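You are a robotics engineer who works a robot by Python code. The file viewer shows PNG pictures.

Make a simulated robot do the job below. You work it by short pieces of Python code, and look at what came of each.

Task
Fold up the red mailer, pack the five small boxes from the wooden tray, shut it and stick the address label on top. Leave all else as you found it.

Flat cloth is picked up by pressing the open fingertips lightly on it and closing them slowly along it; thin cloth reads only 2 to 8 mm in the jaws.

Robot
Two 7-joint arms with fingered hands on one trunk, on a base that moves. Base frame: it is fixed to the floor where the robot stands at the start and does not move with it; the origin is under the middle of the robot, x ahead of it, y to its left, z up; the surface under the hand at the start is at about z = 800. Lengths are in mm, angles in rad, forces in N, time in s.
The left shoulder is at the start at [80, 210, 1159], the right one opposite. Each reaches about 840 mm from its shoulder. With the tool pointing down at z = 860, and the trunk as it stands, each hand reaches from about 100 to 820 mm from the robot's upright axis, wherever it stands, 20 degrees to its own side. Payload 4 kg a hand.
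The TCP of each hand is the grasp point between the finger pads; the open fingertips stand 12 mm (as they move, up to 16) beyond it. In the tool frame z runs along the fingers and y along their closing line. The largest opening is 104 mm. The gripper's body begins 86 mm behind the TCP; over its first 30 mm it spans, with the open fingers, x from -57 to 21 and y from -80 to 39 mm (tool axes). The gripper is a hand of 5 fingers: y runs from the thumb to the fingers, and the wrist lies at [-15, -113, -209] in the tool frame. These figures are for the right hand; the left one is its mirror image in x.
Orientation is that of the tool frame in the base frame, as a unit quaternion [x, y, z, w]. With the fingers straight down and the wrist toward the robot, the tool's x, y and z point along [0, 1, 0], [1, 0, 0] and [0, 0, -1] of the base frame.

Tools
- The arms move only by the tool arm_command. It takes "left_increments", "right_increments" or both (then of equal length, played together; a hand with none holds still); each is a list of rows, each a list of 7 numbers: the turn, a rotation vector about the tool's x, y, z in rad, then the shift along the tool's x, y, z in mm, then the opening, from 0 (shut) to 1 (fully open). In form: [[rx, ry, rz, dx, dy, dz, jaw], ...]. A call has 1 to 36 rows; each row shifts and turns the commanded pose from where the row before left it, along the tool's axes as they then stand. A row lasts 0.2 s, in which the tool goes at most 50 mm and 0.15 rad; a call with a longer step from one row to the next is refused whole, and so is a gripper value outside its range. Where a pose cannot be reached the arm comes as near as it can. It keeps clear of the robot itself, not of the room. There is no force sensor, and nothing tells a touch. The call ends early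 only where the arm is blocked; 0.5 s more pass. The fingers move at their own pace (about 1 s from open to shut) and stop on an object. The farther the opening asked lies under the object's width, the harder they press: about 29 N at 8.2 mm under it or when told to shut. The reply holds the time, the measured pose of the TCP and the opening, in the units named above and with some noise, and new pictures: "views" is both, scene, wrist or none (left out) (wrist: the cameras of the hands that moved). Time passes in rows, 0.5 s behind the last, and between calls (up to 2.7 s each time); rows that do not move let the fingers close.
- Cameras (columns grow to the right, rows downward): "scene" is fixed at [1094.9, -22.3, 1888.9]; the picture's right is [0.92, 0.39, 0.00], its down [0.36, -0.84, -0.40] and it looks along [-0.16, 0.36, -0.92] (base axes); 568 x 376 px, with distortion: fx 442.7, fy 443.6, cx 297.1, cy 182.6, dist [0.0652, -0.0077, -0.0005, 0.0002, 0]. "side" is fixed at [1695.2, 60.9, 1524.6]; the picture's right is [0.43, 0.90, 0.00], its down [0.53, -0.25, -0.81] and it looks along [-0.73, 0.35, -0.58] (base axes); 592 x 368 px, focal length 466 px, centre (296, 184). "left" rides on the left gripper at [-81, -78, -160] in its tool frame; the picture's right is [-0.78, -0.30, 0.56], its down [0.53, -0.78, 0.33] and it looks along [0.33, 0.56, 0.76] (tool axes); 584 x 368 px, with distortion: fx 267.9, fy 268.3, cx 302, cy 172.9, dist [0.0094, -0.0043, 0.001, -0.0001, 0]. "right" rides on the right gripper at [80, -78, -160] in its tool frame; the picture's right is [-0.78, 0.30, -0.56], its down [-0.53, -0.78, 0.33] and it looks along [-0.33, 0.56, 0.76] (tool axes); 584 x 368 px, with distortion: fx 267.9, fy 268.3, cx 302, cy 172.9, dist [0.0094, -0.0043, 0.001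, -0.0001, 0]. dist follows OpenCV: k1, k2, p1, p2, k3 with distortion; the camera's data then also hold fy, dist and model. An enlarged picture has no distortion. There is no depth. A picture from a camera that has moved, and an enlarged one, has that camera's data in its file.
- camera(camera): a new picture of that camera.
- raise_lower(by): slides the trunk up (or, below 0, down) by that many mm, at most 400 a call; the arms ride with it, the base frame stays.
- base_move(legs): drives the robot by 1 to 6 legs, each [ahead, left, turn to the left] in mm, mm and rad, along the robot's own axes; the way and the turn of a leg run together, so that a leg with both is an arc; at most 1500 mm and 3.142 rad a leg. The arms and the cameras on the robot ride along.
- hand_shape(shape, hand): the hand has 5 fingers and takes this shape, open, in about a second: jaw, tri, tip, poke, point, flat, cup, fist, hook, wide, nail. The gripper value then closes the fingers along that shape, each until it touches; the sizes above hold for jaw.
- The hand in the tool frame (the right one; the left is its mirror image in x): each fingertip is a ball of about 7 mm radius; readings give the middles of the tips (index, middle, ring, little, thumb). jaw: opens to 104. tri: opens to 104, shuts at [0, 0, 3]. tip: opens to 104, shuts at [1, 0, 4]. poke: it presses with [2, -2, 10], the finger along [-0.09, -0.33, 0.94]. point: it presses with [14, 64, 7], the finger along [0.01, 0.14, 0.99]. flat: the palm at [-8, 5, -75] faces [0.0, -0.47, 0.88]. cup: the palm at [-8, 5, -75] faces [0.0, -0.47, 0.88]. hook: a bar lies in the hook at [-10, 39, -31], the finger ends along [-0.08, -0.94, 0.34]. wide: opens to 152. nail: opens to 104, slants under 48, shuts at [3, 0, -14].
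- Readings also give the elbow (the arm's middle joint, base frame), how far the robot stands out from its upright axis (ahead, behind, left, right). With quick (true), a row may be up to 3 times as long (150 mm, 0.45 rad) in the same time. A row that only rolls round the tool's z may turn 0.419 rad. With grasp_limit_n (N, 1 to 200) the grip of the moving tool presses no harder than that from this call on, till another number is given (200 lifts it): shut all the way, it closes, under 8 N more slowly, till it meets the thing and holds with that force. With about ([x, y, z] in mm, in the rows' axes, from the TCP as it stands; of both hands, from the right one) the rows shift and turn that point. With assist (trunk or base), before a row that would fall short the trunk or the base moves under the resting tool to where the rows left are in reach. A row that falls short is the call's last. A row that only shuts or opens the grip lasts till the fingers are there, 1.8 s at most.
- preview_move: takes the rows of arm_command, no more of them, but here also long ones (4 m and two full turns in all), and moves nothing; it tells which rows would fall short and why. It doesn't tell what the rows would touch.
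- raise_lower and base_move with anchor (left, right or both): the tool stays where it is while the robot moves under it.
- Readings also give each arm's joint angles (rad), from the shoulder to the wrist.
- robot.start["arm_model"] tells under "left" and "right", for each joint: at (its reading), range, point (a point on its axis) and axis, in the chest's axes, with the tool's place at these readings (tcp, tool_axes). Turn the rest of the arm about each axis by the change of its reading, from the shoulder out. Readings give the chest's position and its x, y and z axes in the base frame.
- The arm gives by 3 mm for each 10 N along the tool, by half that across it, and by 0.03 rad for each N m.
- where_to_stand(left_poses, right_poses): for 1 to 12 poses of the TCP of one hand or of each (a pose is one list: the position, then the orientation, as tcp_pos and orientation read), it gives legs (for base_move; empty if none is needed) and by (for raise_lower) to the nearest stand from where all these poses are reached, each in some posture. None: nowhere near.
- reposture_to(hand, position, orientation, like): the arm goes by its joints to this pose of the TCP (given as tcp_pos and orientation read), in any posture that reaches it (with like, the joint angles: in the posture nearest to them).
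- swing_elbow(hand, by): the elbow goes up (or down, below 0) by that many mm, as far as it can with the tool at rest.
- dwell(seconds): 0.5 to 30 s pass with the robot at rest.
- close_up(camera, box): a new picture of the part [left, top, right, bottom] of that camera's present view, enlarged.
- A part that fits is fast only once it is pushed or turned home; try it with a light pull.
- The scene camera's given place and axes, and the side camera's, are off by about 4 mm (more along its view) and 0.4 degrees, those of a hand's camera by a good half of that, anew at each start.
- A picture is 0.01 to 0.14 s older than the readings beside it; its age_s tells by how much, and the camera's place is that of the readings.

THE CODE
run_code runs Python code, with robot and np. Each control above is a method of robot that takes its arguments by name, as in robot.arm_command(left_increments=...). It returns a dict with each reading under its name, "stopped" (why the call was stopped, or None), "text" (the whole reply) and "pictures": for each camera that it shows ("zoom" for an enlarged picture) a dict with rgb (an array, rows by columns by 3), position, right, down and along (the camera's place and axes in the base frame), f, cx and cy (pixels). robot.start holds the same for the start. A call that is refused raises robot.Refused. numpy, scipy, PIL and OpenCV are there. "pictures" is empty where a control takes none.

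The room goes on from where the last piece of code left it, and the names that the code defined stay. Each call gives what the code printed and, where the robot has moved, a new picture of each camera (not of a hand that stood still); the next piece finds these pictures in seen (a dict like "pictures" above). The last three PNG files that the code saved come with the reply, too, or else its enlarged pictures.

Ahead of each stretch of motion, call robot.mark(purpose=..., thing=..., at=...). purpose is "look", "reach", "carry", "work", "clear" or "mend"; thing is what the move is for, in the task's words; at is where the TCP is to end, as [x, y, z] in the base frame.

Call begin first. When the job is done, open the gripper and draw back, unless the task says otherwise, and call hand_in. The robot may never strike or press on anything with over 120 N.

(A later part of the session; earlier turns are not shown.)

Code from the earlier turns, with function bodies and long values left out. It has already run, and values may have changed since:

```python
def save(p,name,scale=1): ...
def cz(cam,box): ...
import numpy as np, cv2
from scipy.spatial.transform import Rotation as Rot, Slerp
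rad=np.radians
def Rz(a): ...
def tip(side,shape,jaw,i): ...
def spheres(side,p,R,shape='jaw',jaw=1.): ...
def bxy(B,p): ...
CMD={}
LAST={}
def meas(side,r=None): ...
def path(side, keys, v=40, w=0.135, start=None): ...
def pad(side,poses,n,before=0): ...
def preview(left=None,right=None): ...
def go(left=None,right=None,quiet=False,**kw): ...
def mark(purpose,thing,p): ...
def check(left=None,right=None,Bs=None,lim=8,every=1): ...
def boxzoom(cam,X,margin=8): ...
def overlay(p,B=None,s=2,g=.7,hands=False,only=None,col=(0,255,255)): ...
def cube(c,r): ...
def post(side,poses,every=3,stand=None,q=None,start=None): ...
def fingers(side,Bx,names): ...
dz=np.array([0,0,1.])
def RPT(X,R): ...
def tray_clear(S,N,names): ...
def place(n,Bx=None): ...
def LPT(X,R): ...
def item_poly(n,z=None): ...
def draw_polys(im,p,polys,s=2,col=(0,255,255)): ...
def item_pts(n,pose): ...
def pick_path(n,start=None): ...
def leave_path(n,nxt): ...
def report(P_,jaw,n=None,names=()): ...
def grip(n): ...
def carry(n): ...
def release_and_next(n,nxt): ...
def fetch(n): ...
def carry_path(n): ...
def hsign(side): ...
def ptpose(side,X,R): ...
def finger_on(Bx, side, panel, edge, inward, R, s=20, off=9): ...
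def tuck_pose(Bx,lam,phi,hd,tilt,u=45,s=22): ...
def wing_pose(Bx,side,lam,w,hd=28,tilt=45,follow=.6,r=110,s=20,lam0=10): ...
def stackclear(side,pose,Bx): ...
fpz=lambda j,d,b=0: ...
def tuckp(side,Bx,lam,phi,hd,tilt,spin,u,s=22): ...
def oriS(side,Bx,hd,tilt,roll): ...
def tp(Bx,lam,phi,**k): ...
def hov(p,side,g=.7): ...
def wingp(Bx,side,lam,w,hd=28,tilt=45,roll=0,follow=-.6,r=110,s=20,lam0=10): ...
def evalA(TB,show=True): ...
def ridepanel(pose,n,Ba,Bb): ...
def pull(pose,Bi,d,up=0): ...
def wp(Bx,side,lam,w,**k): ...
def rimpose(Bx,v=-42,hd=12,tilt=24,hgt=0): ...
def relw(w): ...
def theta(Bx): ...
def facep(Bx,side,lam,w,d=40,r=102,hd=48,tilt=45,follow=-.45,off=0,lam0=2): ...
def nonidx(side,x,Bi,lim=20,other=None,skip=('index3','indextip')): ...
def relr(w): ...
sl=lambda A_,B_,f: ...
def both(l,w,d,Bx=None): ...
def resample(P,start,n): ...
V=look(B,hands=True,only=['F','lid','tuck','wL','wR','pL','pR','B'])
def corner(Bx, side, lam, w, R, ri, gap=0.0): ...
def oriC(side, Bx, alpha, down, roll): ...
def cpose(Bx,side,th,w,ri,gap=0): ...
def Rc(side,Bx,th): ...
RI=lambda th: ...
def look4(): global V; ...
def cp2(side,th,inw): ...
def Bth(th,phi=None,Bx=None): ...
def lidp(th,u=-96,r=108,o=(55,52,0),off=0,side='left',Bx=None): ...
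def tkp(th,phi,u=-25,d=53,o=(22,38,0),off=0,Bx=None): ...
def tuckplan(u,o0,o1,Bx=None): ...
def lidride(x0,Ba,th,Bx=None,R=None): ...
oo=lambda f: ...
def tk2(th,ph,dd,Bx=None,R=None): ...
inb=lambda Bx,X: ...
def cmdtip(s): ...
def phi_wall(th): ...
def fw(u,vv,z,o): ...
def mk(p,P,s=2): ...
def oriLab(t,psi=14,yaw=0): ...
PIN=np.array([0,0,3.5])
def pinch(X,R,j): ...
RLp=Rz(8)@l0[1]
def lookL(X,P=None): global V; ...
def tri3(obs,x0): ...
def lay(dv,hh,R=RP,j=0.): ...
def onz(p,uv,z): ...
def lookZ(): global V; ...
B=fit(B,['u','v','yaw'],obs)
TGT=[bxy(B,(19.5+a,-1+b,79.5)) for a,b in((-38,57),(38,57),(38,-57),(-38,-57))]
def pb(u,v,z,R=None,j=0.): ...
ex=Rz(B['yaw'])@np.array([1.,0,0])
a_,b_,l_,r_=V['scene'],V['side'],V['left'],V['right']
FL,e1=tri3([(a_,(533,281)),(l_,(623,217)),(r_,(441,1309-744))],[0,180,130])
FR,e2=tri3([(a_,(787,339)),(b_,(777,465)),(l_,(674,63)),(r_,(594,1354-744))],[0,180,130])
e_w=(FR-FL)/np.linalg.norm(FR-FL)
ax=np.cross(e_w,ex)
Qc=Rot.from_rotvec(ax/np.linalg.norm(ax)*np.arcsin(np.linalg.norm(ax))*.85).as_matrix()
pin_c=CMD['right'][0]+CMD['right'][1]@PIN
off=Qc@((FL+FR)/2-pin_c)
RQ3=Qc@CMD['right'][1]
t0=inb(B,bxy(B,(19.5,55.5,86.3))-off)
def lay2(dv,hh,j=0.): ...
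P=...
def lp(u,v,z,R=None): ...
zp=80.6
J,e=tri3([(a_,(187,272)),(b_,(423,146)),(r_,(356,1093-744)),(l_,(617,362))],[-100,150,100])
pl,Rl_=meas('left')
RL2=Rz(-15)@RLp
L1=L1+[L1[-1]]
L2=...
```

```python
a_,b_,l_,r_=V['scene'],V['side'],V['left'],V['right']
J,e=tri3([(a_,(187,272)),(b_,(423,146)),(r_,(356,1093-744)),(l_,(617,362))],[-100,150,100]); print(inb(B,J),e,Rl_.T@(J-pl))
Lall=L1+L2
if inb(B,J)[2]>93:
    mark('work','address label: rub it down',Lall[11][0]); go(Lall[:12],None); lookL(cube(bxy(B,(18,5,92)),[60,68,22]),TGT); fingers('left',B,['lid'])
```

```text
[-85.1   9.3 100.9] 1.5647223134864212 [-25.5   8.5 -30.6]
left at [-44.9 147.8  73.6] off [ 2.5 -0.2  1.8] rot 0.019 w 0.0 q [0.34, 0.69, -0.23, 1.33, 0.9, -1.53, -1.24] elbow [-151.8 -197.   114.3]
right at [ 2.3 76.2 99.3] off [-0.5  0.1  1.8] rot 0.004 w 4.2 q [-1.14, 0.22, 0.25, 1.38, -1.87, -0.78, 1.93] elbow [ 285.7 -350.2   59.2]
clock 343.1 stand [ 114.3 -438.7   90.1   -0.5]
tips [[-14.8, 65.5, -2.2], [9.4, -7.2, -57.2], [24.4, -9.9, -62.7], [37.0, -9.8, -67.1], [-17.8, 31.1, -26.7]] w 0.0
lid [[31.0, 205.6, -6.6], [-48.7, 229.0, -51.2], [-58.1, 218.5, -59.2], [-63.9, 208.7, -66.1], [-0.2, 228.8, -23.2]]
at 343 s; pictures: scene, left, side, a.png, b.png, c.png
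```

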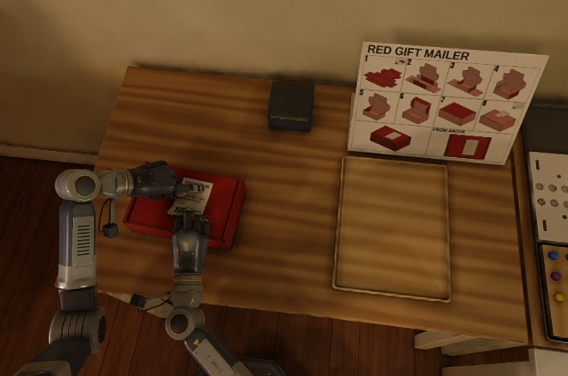

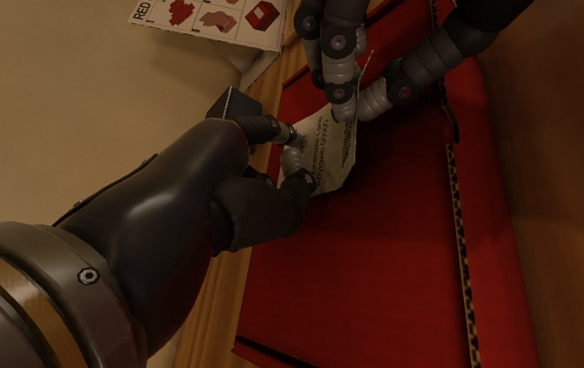

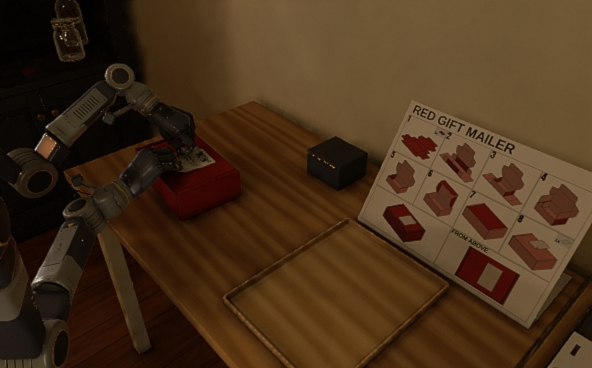

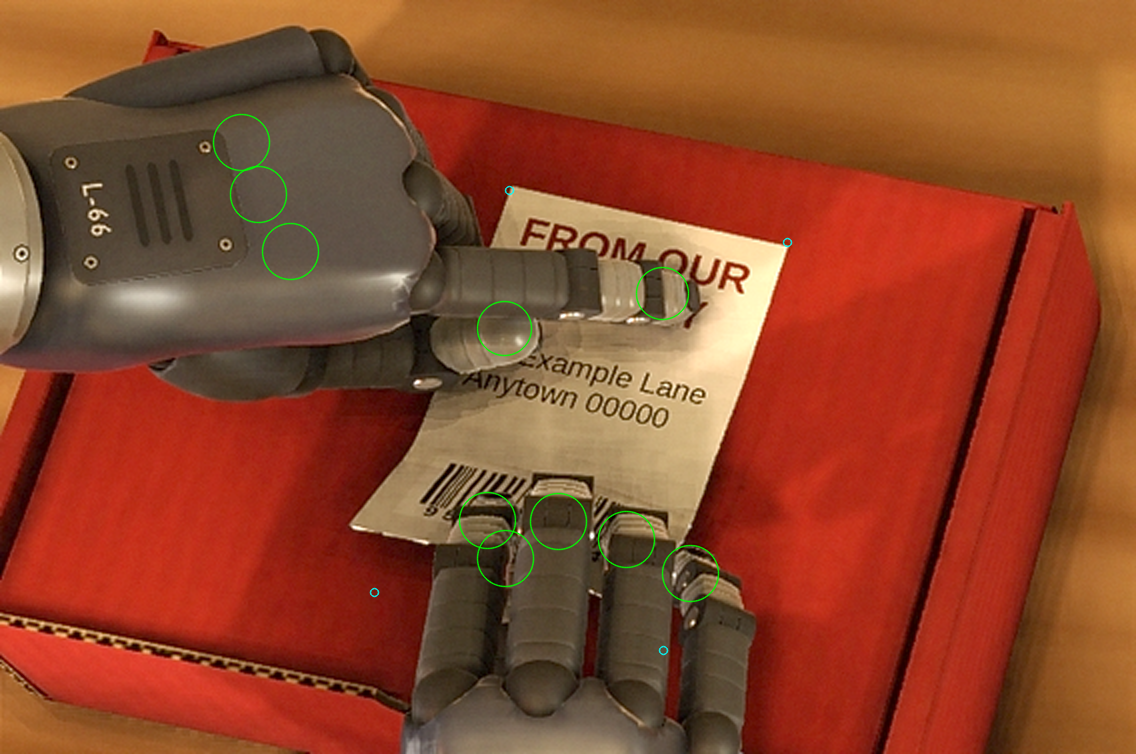

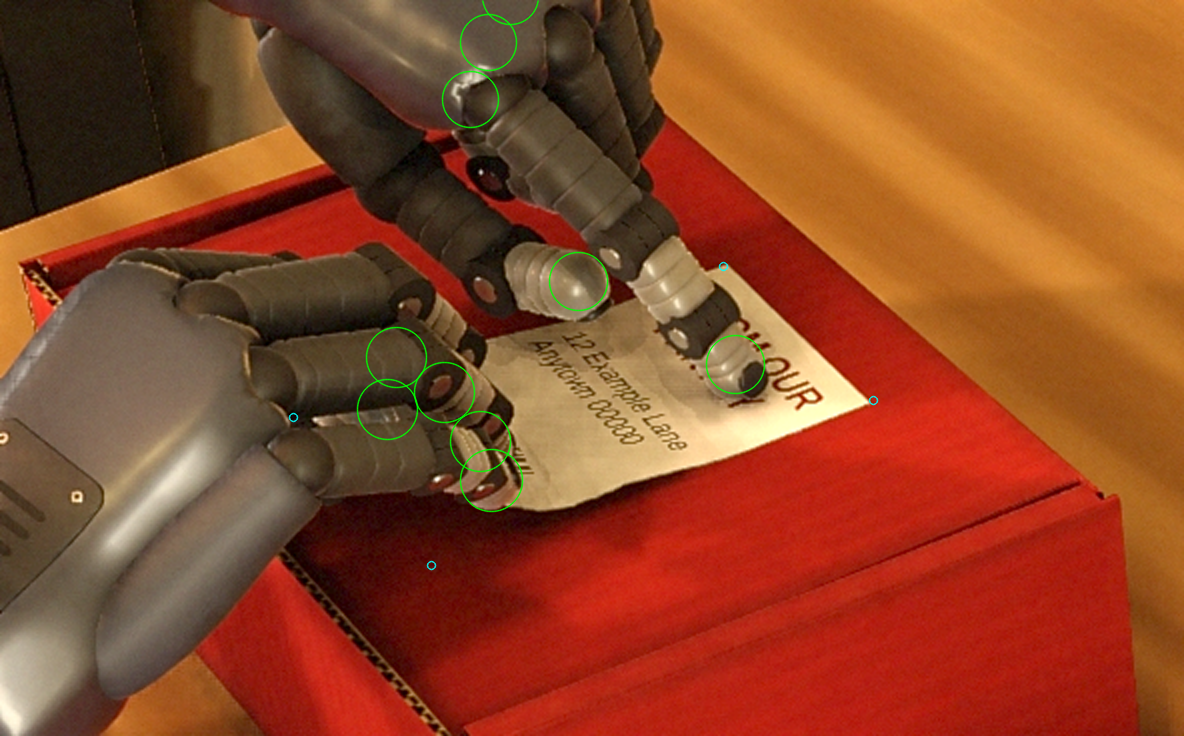

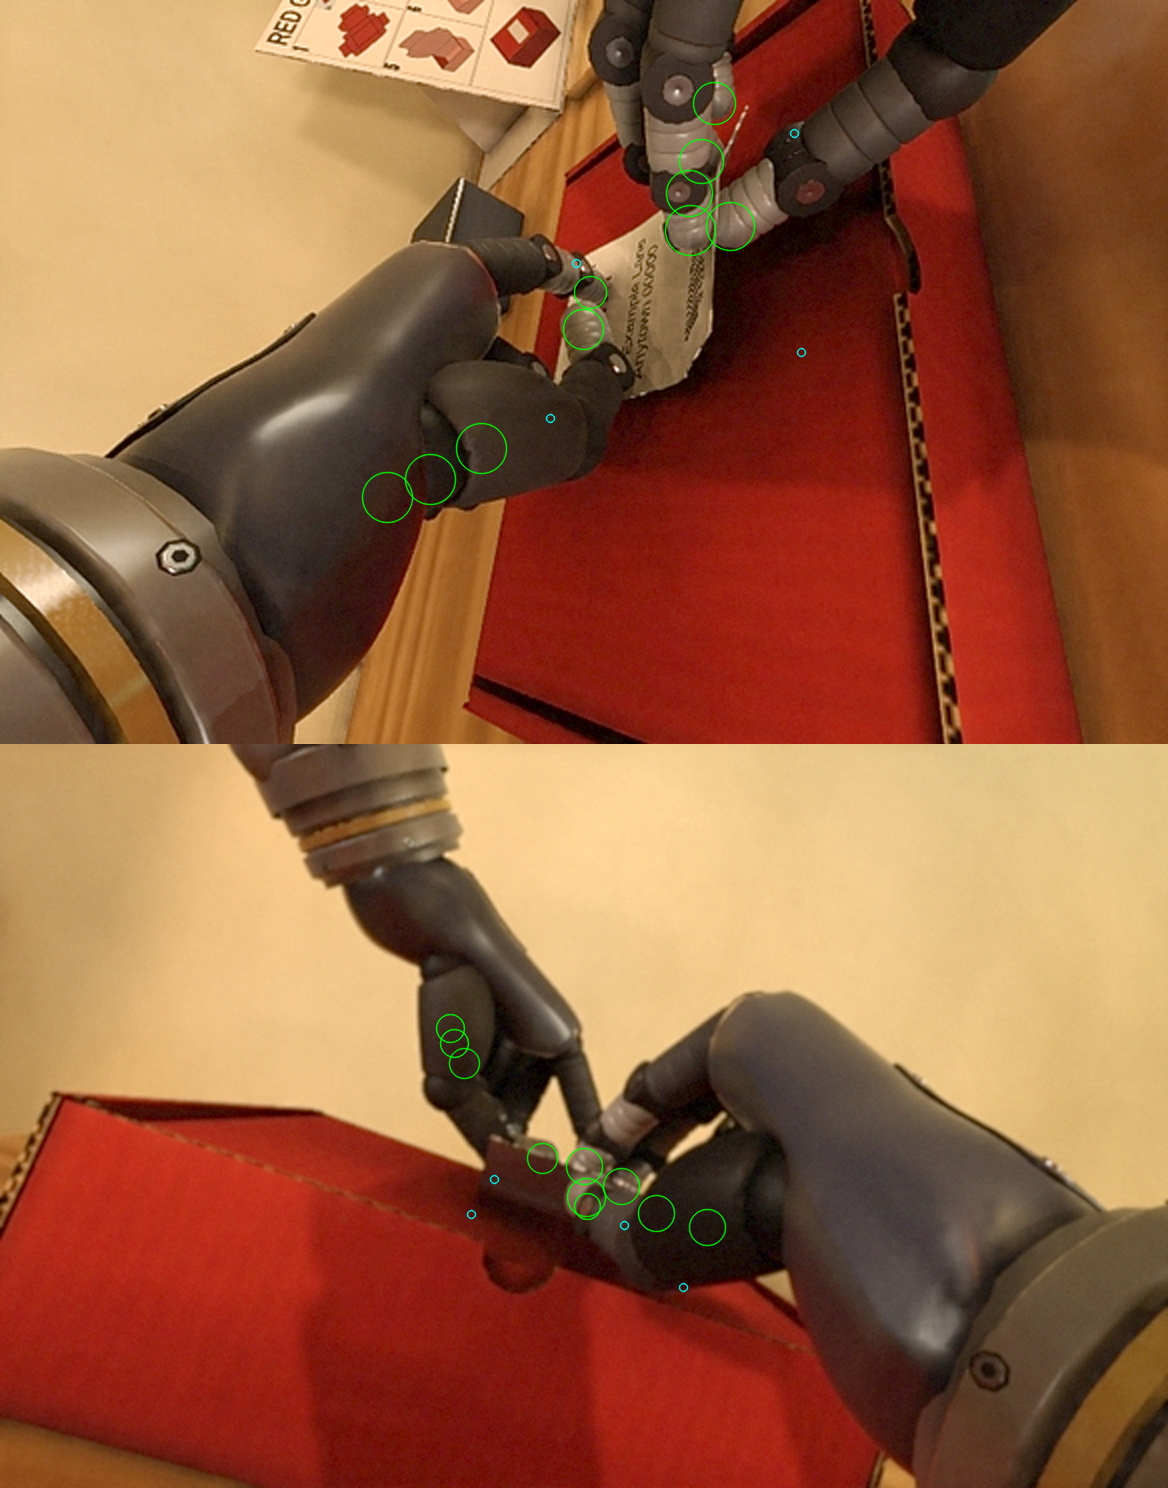

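```python
mark('work','address label: rub it down',Lall[-1][0]); go(Lall[12:],None); lookL(cube(bxy(B,(18,5,92)),[60,68,22]),TGT); fingers('left',B,['lid'])
pm,Rm=meas('right'); print('thumb',inb(B,pm+Rm@np.array(LAST['right_fingertips'][4])),LAST['right_fingertips'])
```

```text
left at [-57.5 125.8  72.8] off [ 2.8 -2.3  1.6] rot 0.019 w 0.0 q [0.4, 0.64, -0.24, 1.41, 0.92, -1.57, -1.24] elbow [-157.4 -216.3  108.9]
right at [ 3.4 77.2 98.2] off [0.7 1.2 0.7] rot 0.005 w 1.4 q [-1.14, 0.22, 0.25, 1.38, -1.87, -0.78, 1.93] elbow [ 285.7 -350.2   59.2]
clock 345.6 stand [ 114.3 -438.7   90.1   -0.6]
tips [[-16.0, 66.6, -2.7], [9.4, -7.2, -57.2], [24.4, -9.9, -62.7], [37.0, -9.8, -67.1], [-17.8, 31.1, -26.7]] w 0.0
lid [[21.9, 229.2, -6.4], [-59.2, 252.1, -50.6], [-68.7, 241.6, -58.6], [-74.5, 231.8, -65.5], [-10.7, 251.8, -22.6]]
thumb [ 18.  -46.2  95.1] [[6.1, 7.1, 4.4], [-10.5, 8.0, 3.1], [-28.6, 5.3, 1.2], [-43.1, 5.7, -12.0], [2.3, -3.3, 1.4]]
at 346 s; pictures: scene, right, left, side, a.png, b.png, c.png
```

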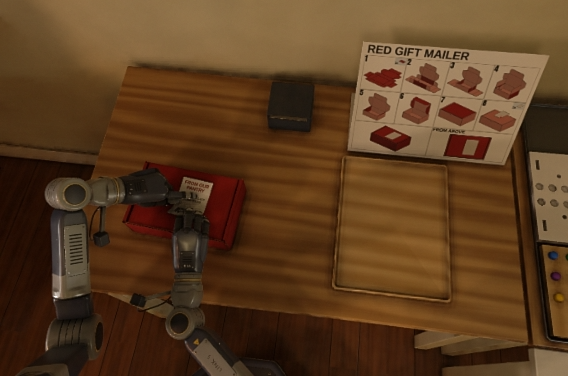

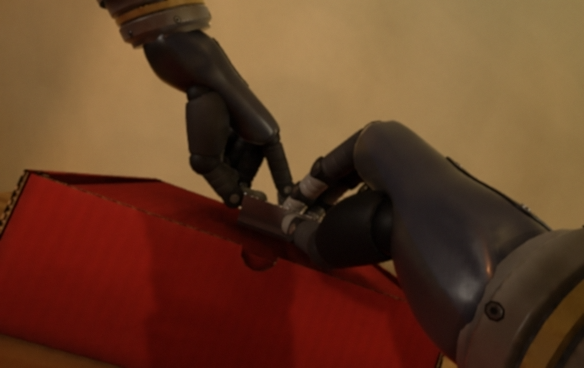

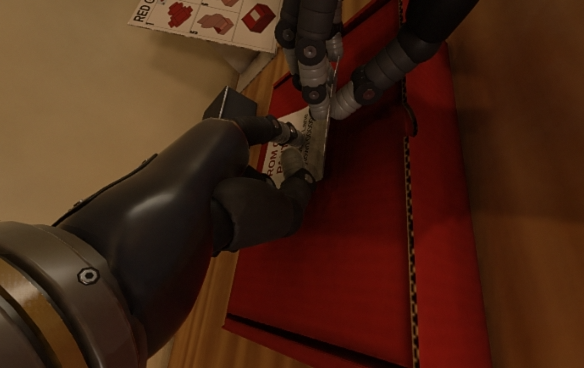

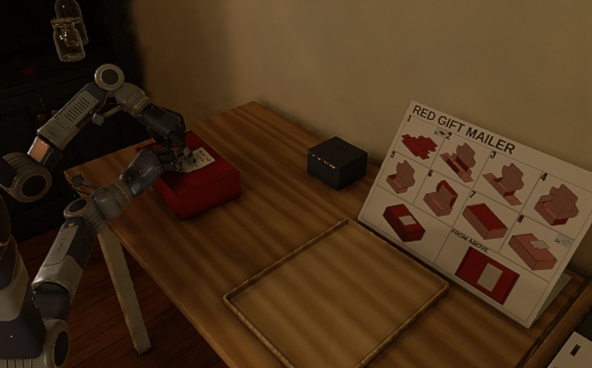

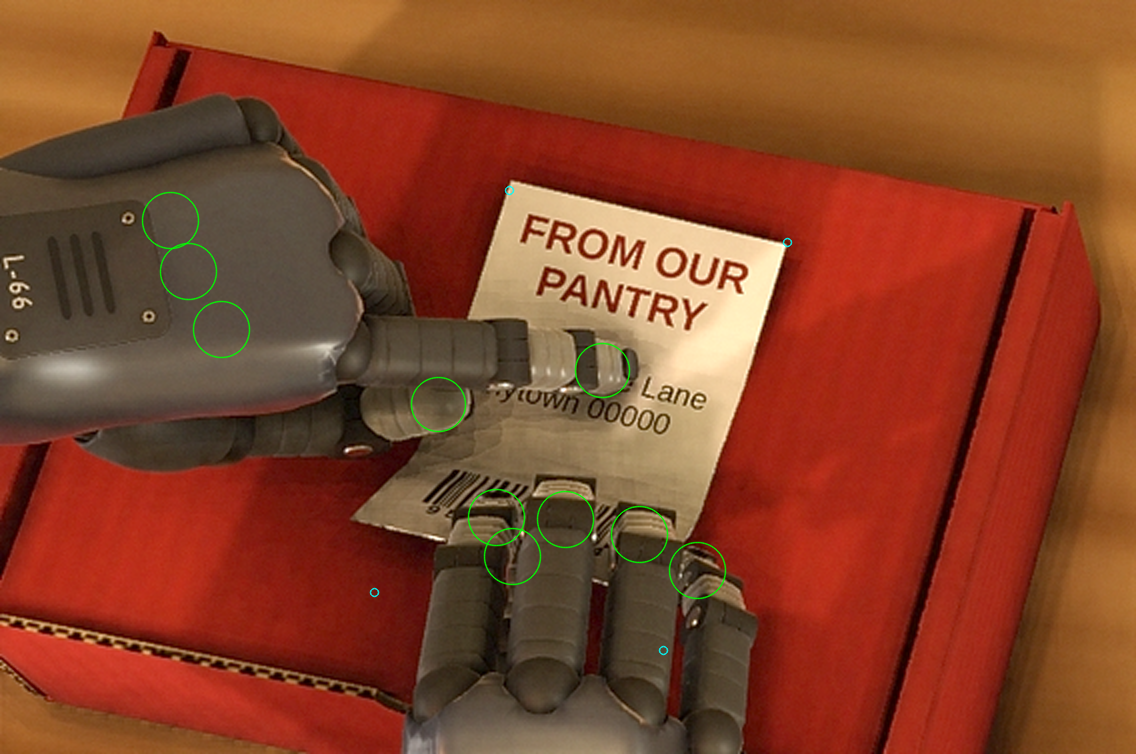

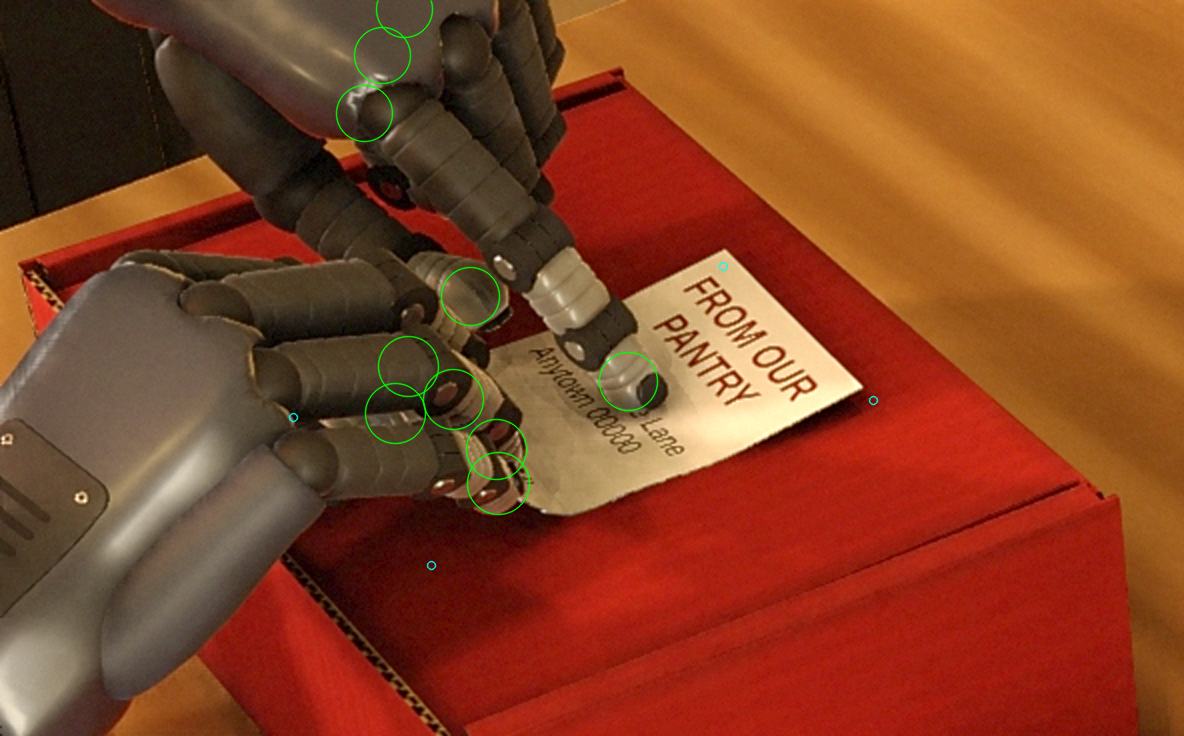

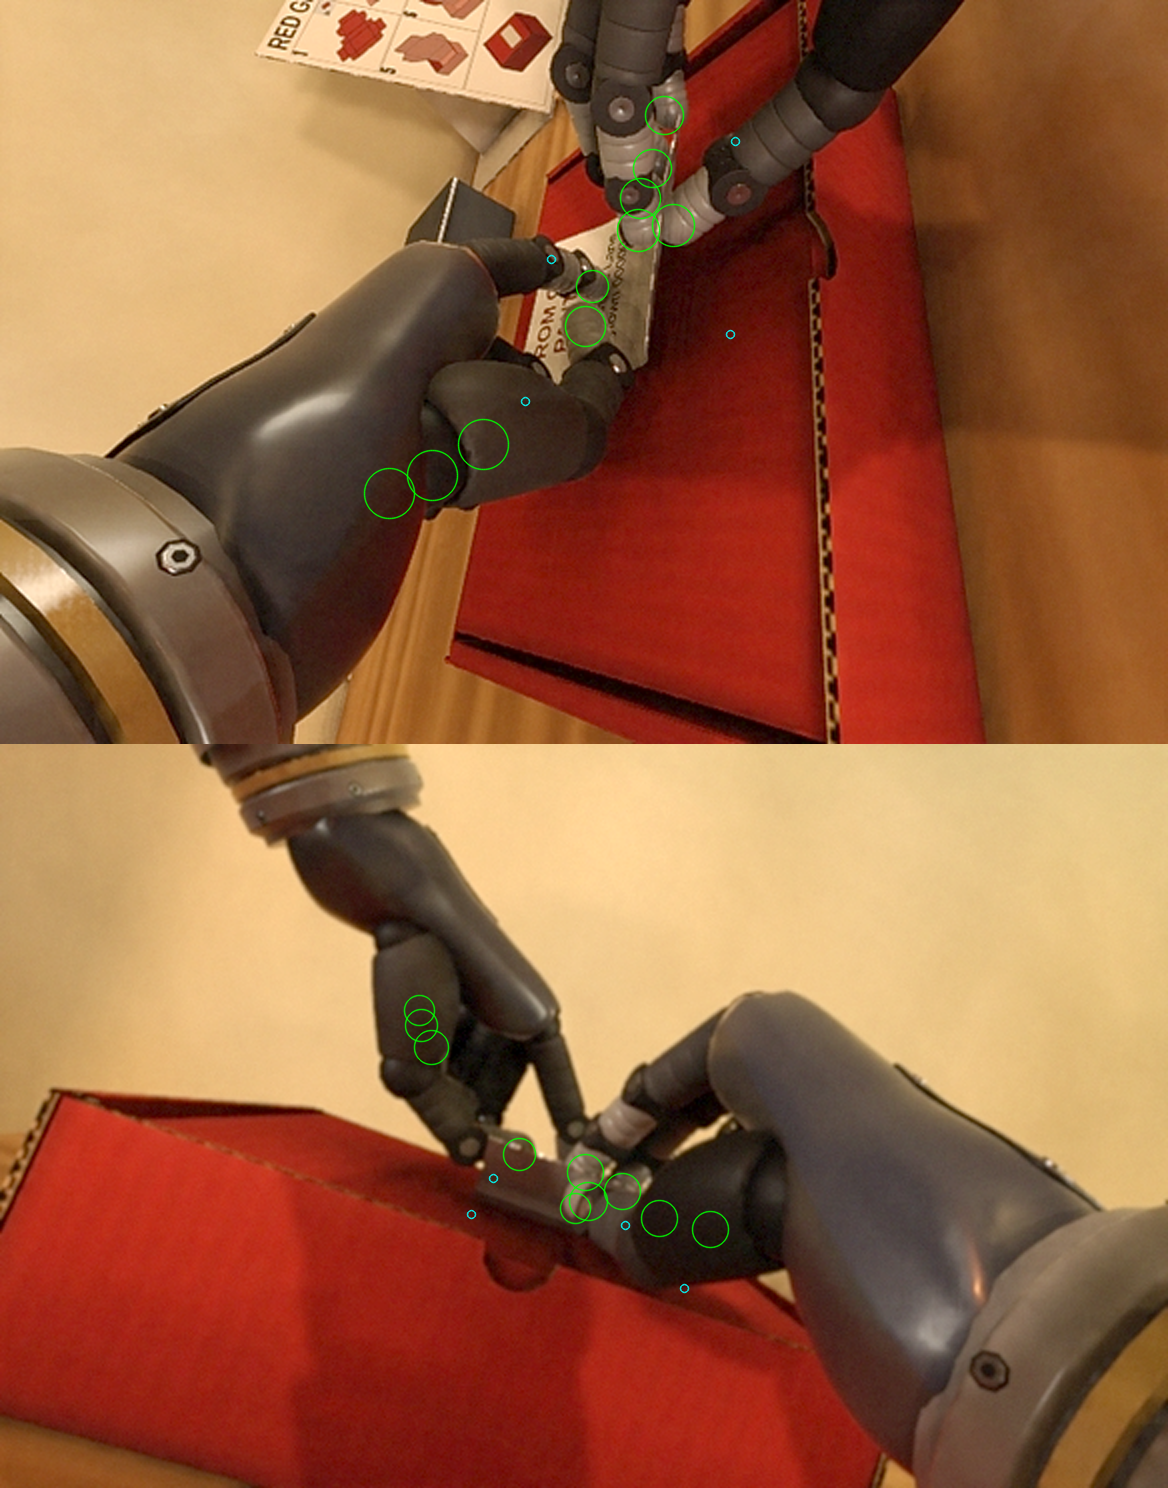

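```python
p0,R0_,_=CMD['right']; bk=Rz(B['yaw'])@np.array([0,-1,0.]); ux=Rz(B['yaw'])@np.array([1.,0,0])
T0=p0+R0_@np.array([1.5,-3.3,1.4]); print('cmd thumb',inb(B,T0))
def thumb_at(T,ang,j):
    R=Rot.from_rotvec(-ux*rad(ang)).as_matrix()@R0_; return (T-R@np.array([.5,-8.5-52*j,2.8]),R,j)
P=[thumb_at(T0-dz*1,0,.05),thumb_at(T0-dz*1+bk*1,5,.11),thumb_at(T0-dz*1+bk*3,12,.11),thumb_at(T0-dz*1+bk*5.5,19,.11),thumb_at(T0-dz*1+bk*8,26,.11),thumb_at(T0-dz*1+bk*11,32,.11)]
L=pad('left',[lp(18,14,77.8,RL2)],len(P))
check(L,P,B,8); preview(L,P); post('right',P,5)
```

```text
cmd thumb [ 18.2 -47.2  94.3]
0 left [-59.3 128.   69.2] {'lid': (-8.4, 'indextip'), 'other': (20.4, 'index1/indextip')}
0 right [  2.9  78.3 104.2] {'lid': (7.7, 'thumbtip'), 'other': (20.4, 'indextip/index1')}
1 left [-59.3 128.   69.2] {'lid': (-8.4, 'indextip'), 'other': (16.0, 'index1/indextip')}
1 right [  3.3  79.9 106.5] {'lid': (7.7, 'thumbtip'), 'other': (16.0, 'indextip/index1')}
2 left [-59.3 128.   69.2] {'lid': (-8.4, 'indextip'), 'other': (15.7, 'index1/indextip')}
2 right [  3.2  79.4 105.7] {'lid': (7.6, 'thumbtip'), 'other': (15.7, 'indextip/index1')}
3 left [-59.3 128.   69.2] {'lid': (-8.4, 'indextip'), 'other': (15.9, 'index1/index3')}
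3 right [  3.1  78.4 104.7] {'lid': (7.6, 'thumbtip'), 'other': (15.9, 'index3/index1')}
4 left [-59.3 128.   69.2] {'lid': (-8.4, 'indextip'), 'other': (15.4, 'index1/index2')}
4 right [  3.   77.2 103.6] {'lid': (7.6, 'thumbtip'), 'other': (15.4, 'index2/index1')}
5 left [-59.3 128.   69.2] {'lid': (-8.4, 'indextip'), 'other': (15.2, 'index1/index2')}
5 right [  2.8  75.3 102.5] {'lid': (7.5, 'thumbtip'), 'other': (15.2, 'index2/index1')}
6 rows: every row is in reach
  right 0 [-1.13, 0.21, 0.26, 1.4, -1.86, -0.77, 1.92] elbow [ 284. -346.   61.] wrist [  54. -154.   91.] err 0.0
  right 5 [-1.17, 0.39, 0.39, 1.62, -0.86, -0.97, 1.01] elbow [ 234. -329.   74.] wrist [  56. -130.  212.] err 0.0
at 346 s; pictures: scene, side
```

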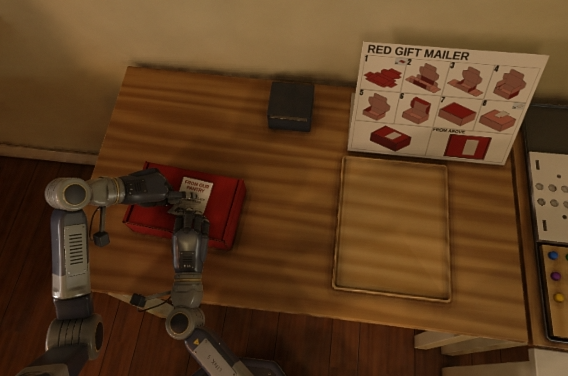

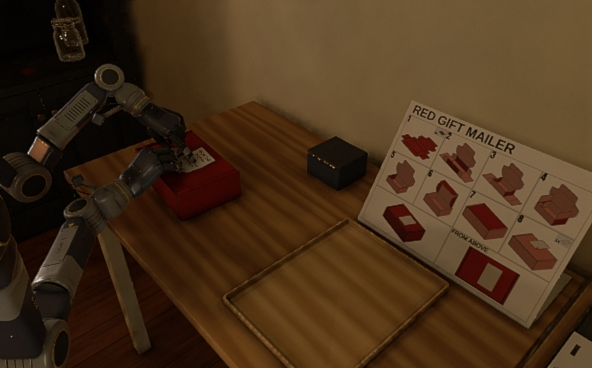

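```python
mark('clear','address label: peel the thumb off its near end',P[-1][0]); go(L,P); lookL(cube(bxy(B,(18,0,92)),[60,72,22]),TGT); fingers('left',B,['lid'])
pm,Rm=meas('right'); print('thumb',inb(B,pm+Rm@np.array(LAST['right_fingertips'][4])),LAST['right_fingertips'])
```

```text
left at [-55.7 126.   73.2] off [ 3.6 -2.1  4. ] rot 0.03 w 0.0 q [0.4, 0.64, -0.24, 1.41, 0.92, -1.57, -1.24] elbow [-157.9 -214.   105.7]
right at [  3.1  75.2 102.4] off [ 0.3 -0.1 -0.1] rot 0.003 w 11.7 q [-1.2, 0.4, 0.44, 1.62, -0.87, -0.96, 1.0] elbow [ 232.1 -335.3   74.3]
clock 347.5 stand [ 114.2 -438.6   90.1   -0.7]
tips [[-13.8, 62.9, 0.3], [9.4, -7.2, -57.2], [24.4, -9.9, -62.7], [37.0, -9.8, -67.1], [-17.8, 31.1, -26.7]] w 0.0
lid [[19.6, 228.0, -4.4], [-58.0, 252.0, -50.8], [-67.5, 241.5, -58.8], [-73.3, 231.7, -65.6], [-9.2, 251.8, -23.3]]
thumb [ 19.7 -53.8  98. ] [[6.3, 13.0, 3.6], [-11.3, 12.4, 4.1], [-28.1, 10.0, 0.4], [-43.1, 10.6, -12.5], [0.3, -7.9, 0.7]]
at 347 s; pictures: scene, right, side, a.png, b.png, c.png
```

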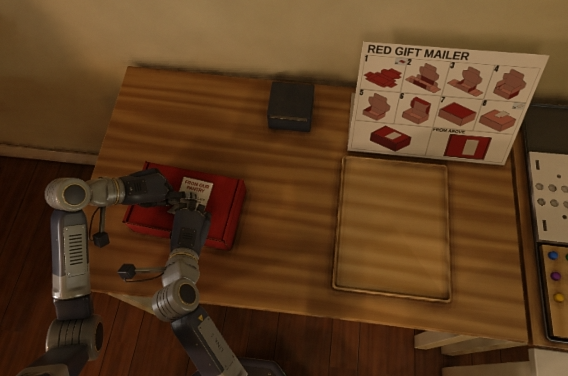

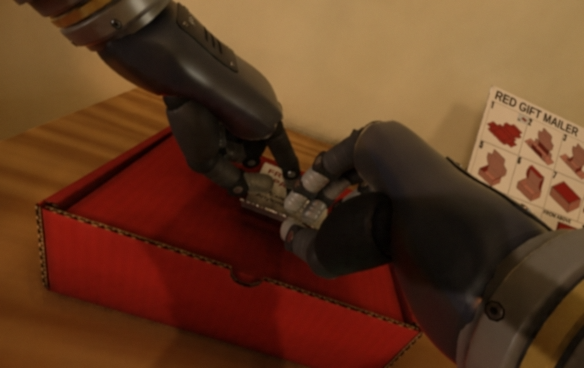

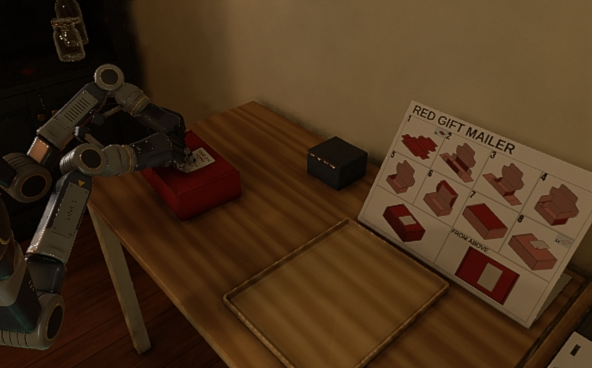

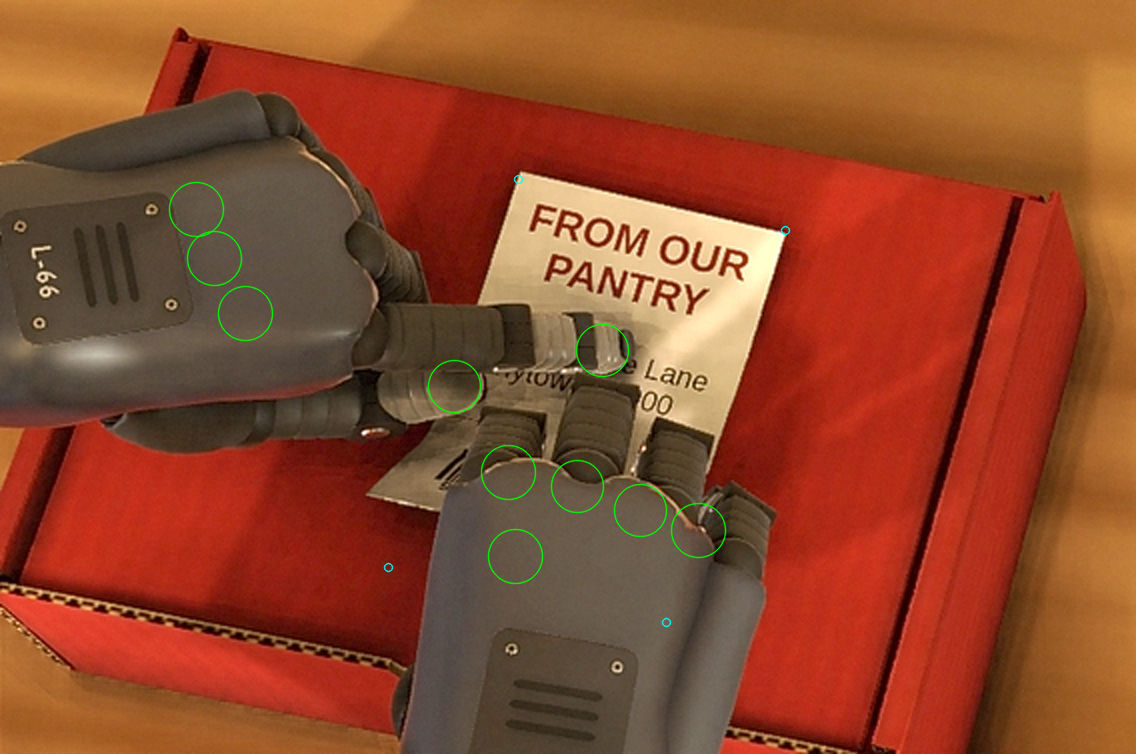

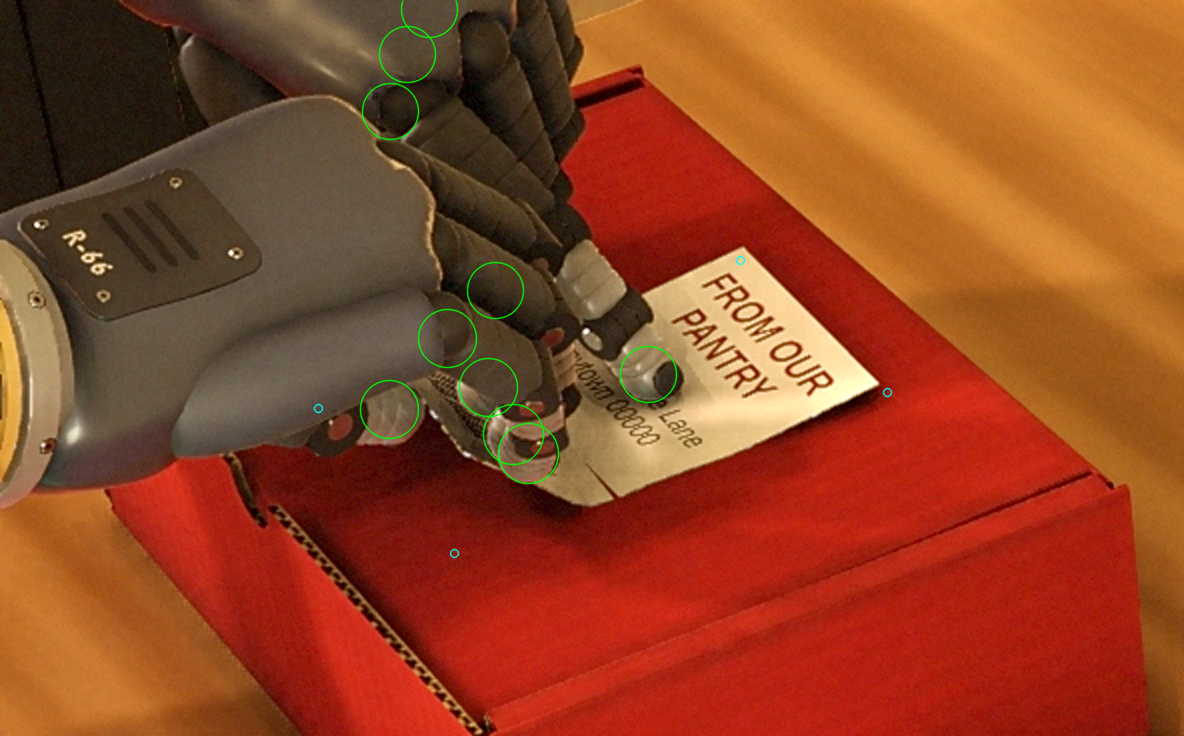

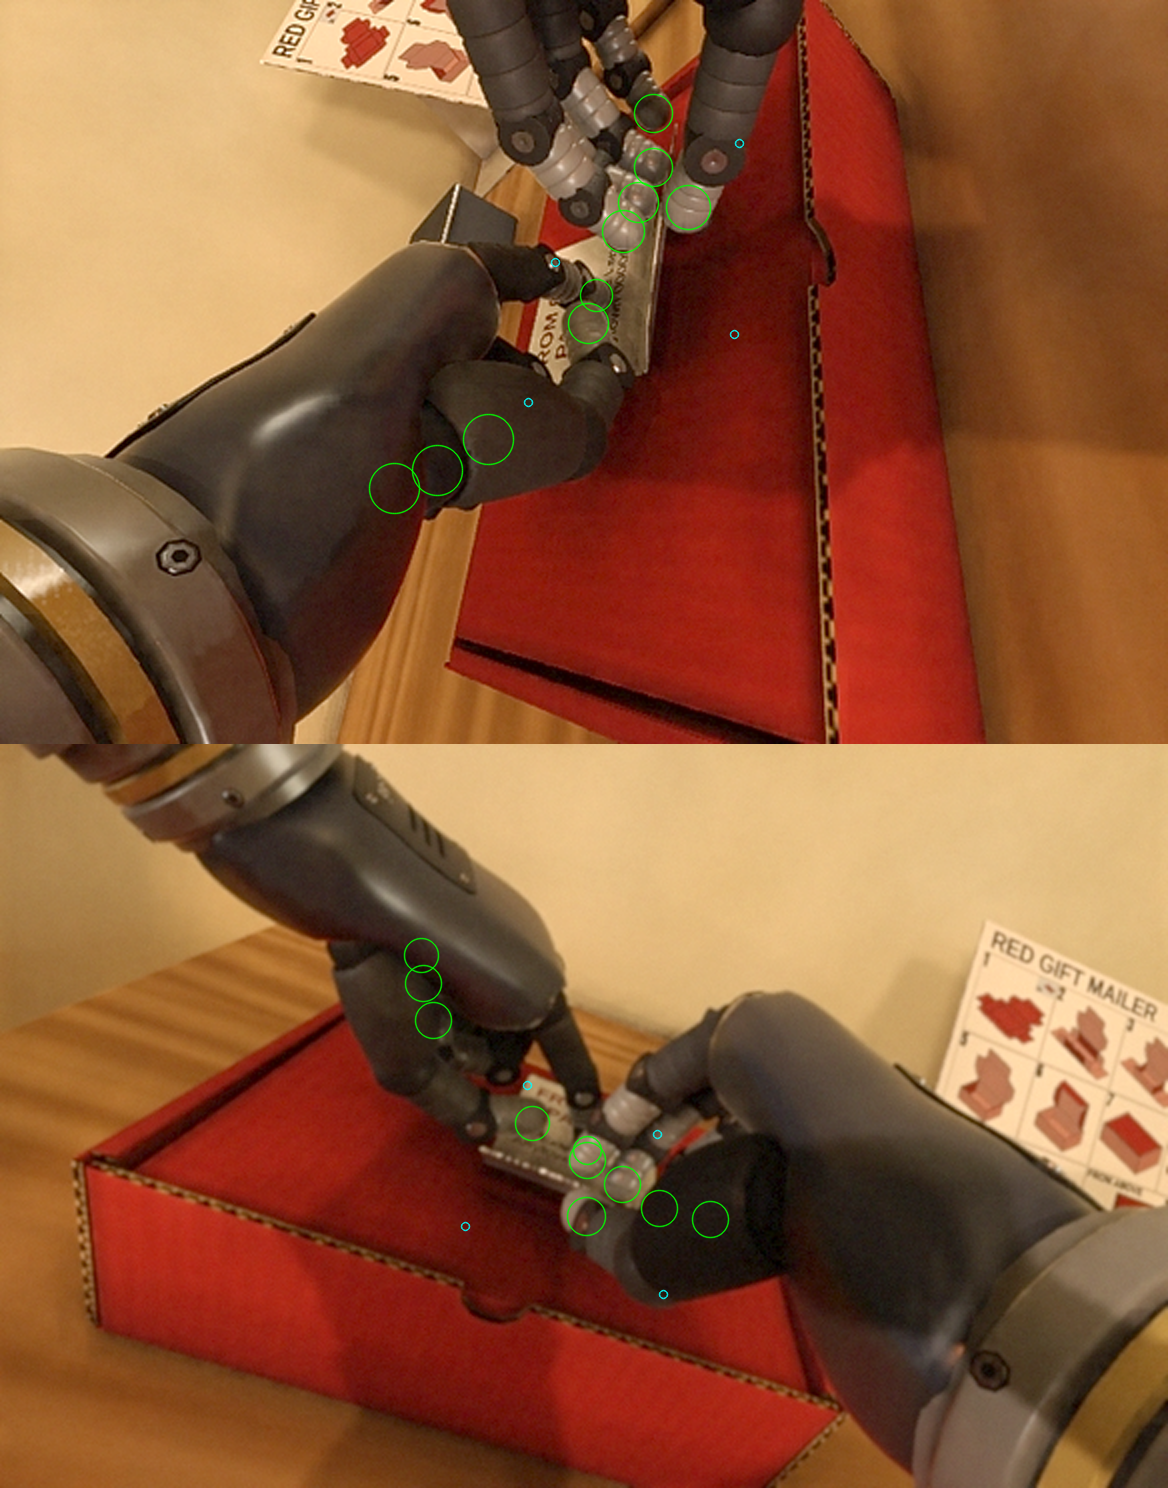

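```python
save(overlay(cz('left',[280,50,390,200]),None,g=.5),'a.png')
X=cube(bxy(B,(25,-35,90)),[38,25,12]); save(overlay(boxzoom('side',X,1),None,g=.6),'b.png')
save(overlay(cz('right',[230,175,350,255]),None,g=.5),'c.png')
```

```text
at 347 s; pictures: a.png, b.png, c.png
```

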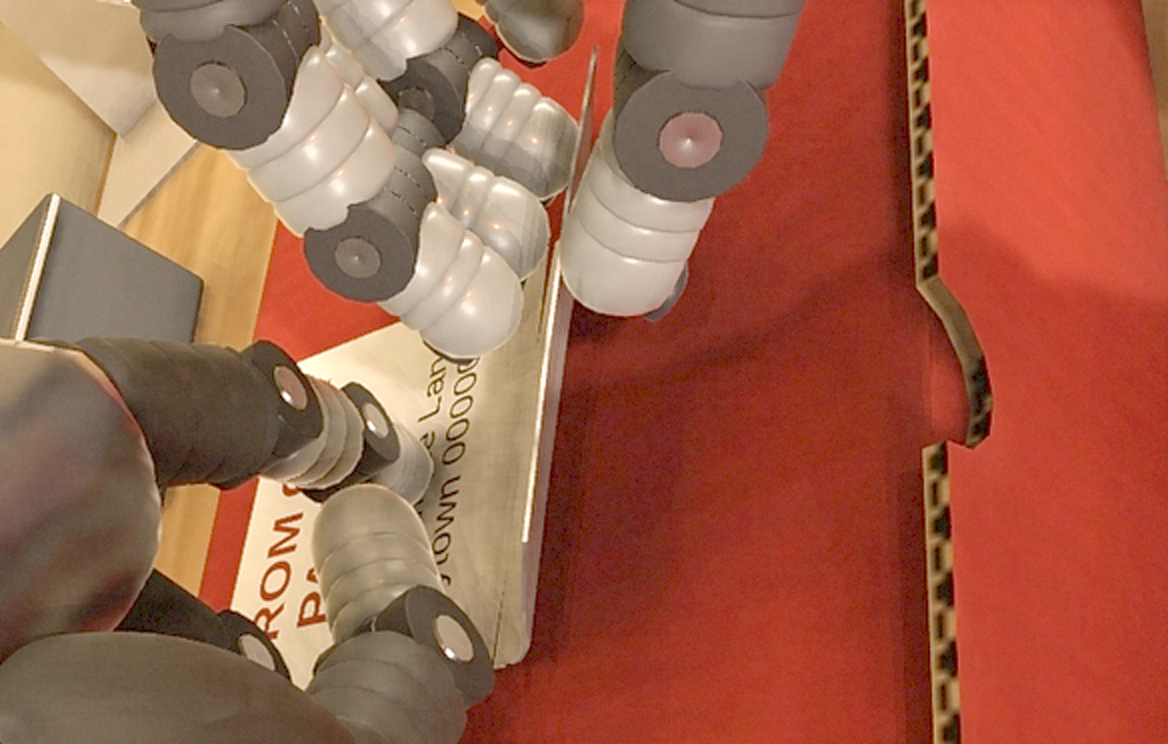

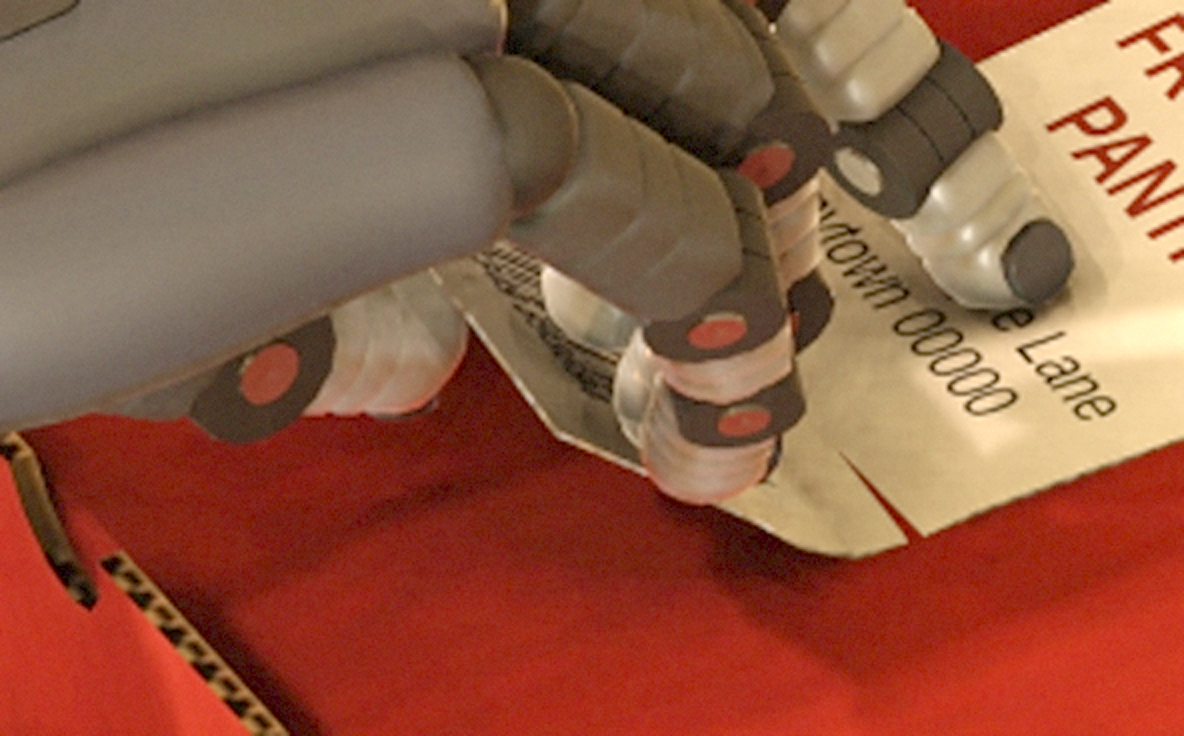

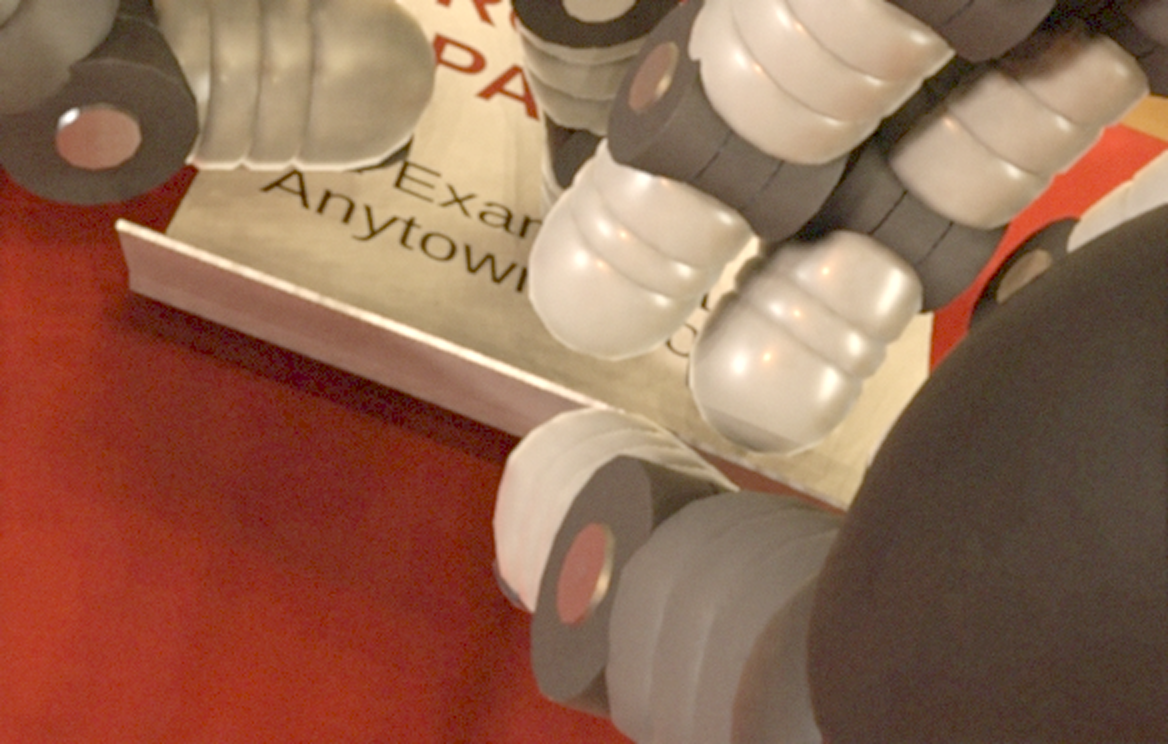

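```python
P=[thumb_at(T0+bk*17,35,.11),thumb_at(T0+dz*1+bk*24,38,.11),thumb_at(T0+dz*3+bk*31,41,.11),thumb_at(T0+dz*5+bk*36,43,.11)]
check(None,P,B,6)
mark('clear','address label: draw the thumb away',P[-1][0]); go(None,P); lookL(cube(bxy(B,(18,0,88)),[60,75,18]),TGT); fingers('left',B,['lid'])
pm,Rm=meas('right'); print('thumb',inb(B,pm+Rm@np.array(LAST['right_fingertips'][4])),LAST['right_fingertips'])
```

```text
0 right [  2.3  69.8 102.9] {'other': (18.6, 'index2/index1')}
1 right [  1.7  63.2 103.3] {'other': (23.2, 'index2/index1')}
2 right [  1.1  56.6 104.7] {'other': (27.7, 'index2/index1')}
3 right [  0.6  51.9 106.2] {'other': (30.9, 'index2/index1')}
left at [-55.6 126.2  73.5] off [ 3.8 -1.9  4.3] rot 0.033 w 95.8 q [0.4, 0.64, -0.24, 1.41, 0.92, -1.57, -1.24] elbow [-157.9 -214.   105.7]
right at [  1.6  50.8 107.5] off [ 1.  -1.1  1.3] rot 0.002 w 12.8 q [-1.21, 0.48, 0.45, 1.67, -0.72, -1.18, 0.86] elbow [ 214.3 -324.2   83.7]
clock 348.8 stand [ 114.2 -438.6   90.1   -2.3]
tips [[-13.6, 62.0, -0.3], [9.4, -7.2, -57.2], [24.4, -9.9, -62.7], [37.0, -9.8, -67.1], [-17.8, 31.1, -26.7]] w 95.8
lid [[18.8, 228.2, -5.3], [-58.0, 251.8, -51.1], [-67.5, 241.4, -59.0], [-73.4, 231.6, -65.9], [-9.2, 251.6, -23.6]]
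thumb [ 19.8 -83.7 100.8] [[6.0, 13.1, 4.2], [-11.3, 12.4, 4.1], [-27.1, 14.1, -0.3], [-43.3, 14.9, -11.6], [0.1, -13.7, 2.6]]
at 349 s; pictures: scene, right, left, side, a.png, b.png, c.png
```

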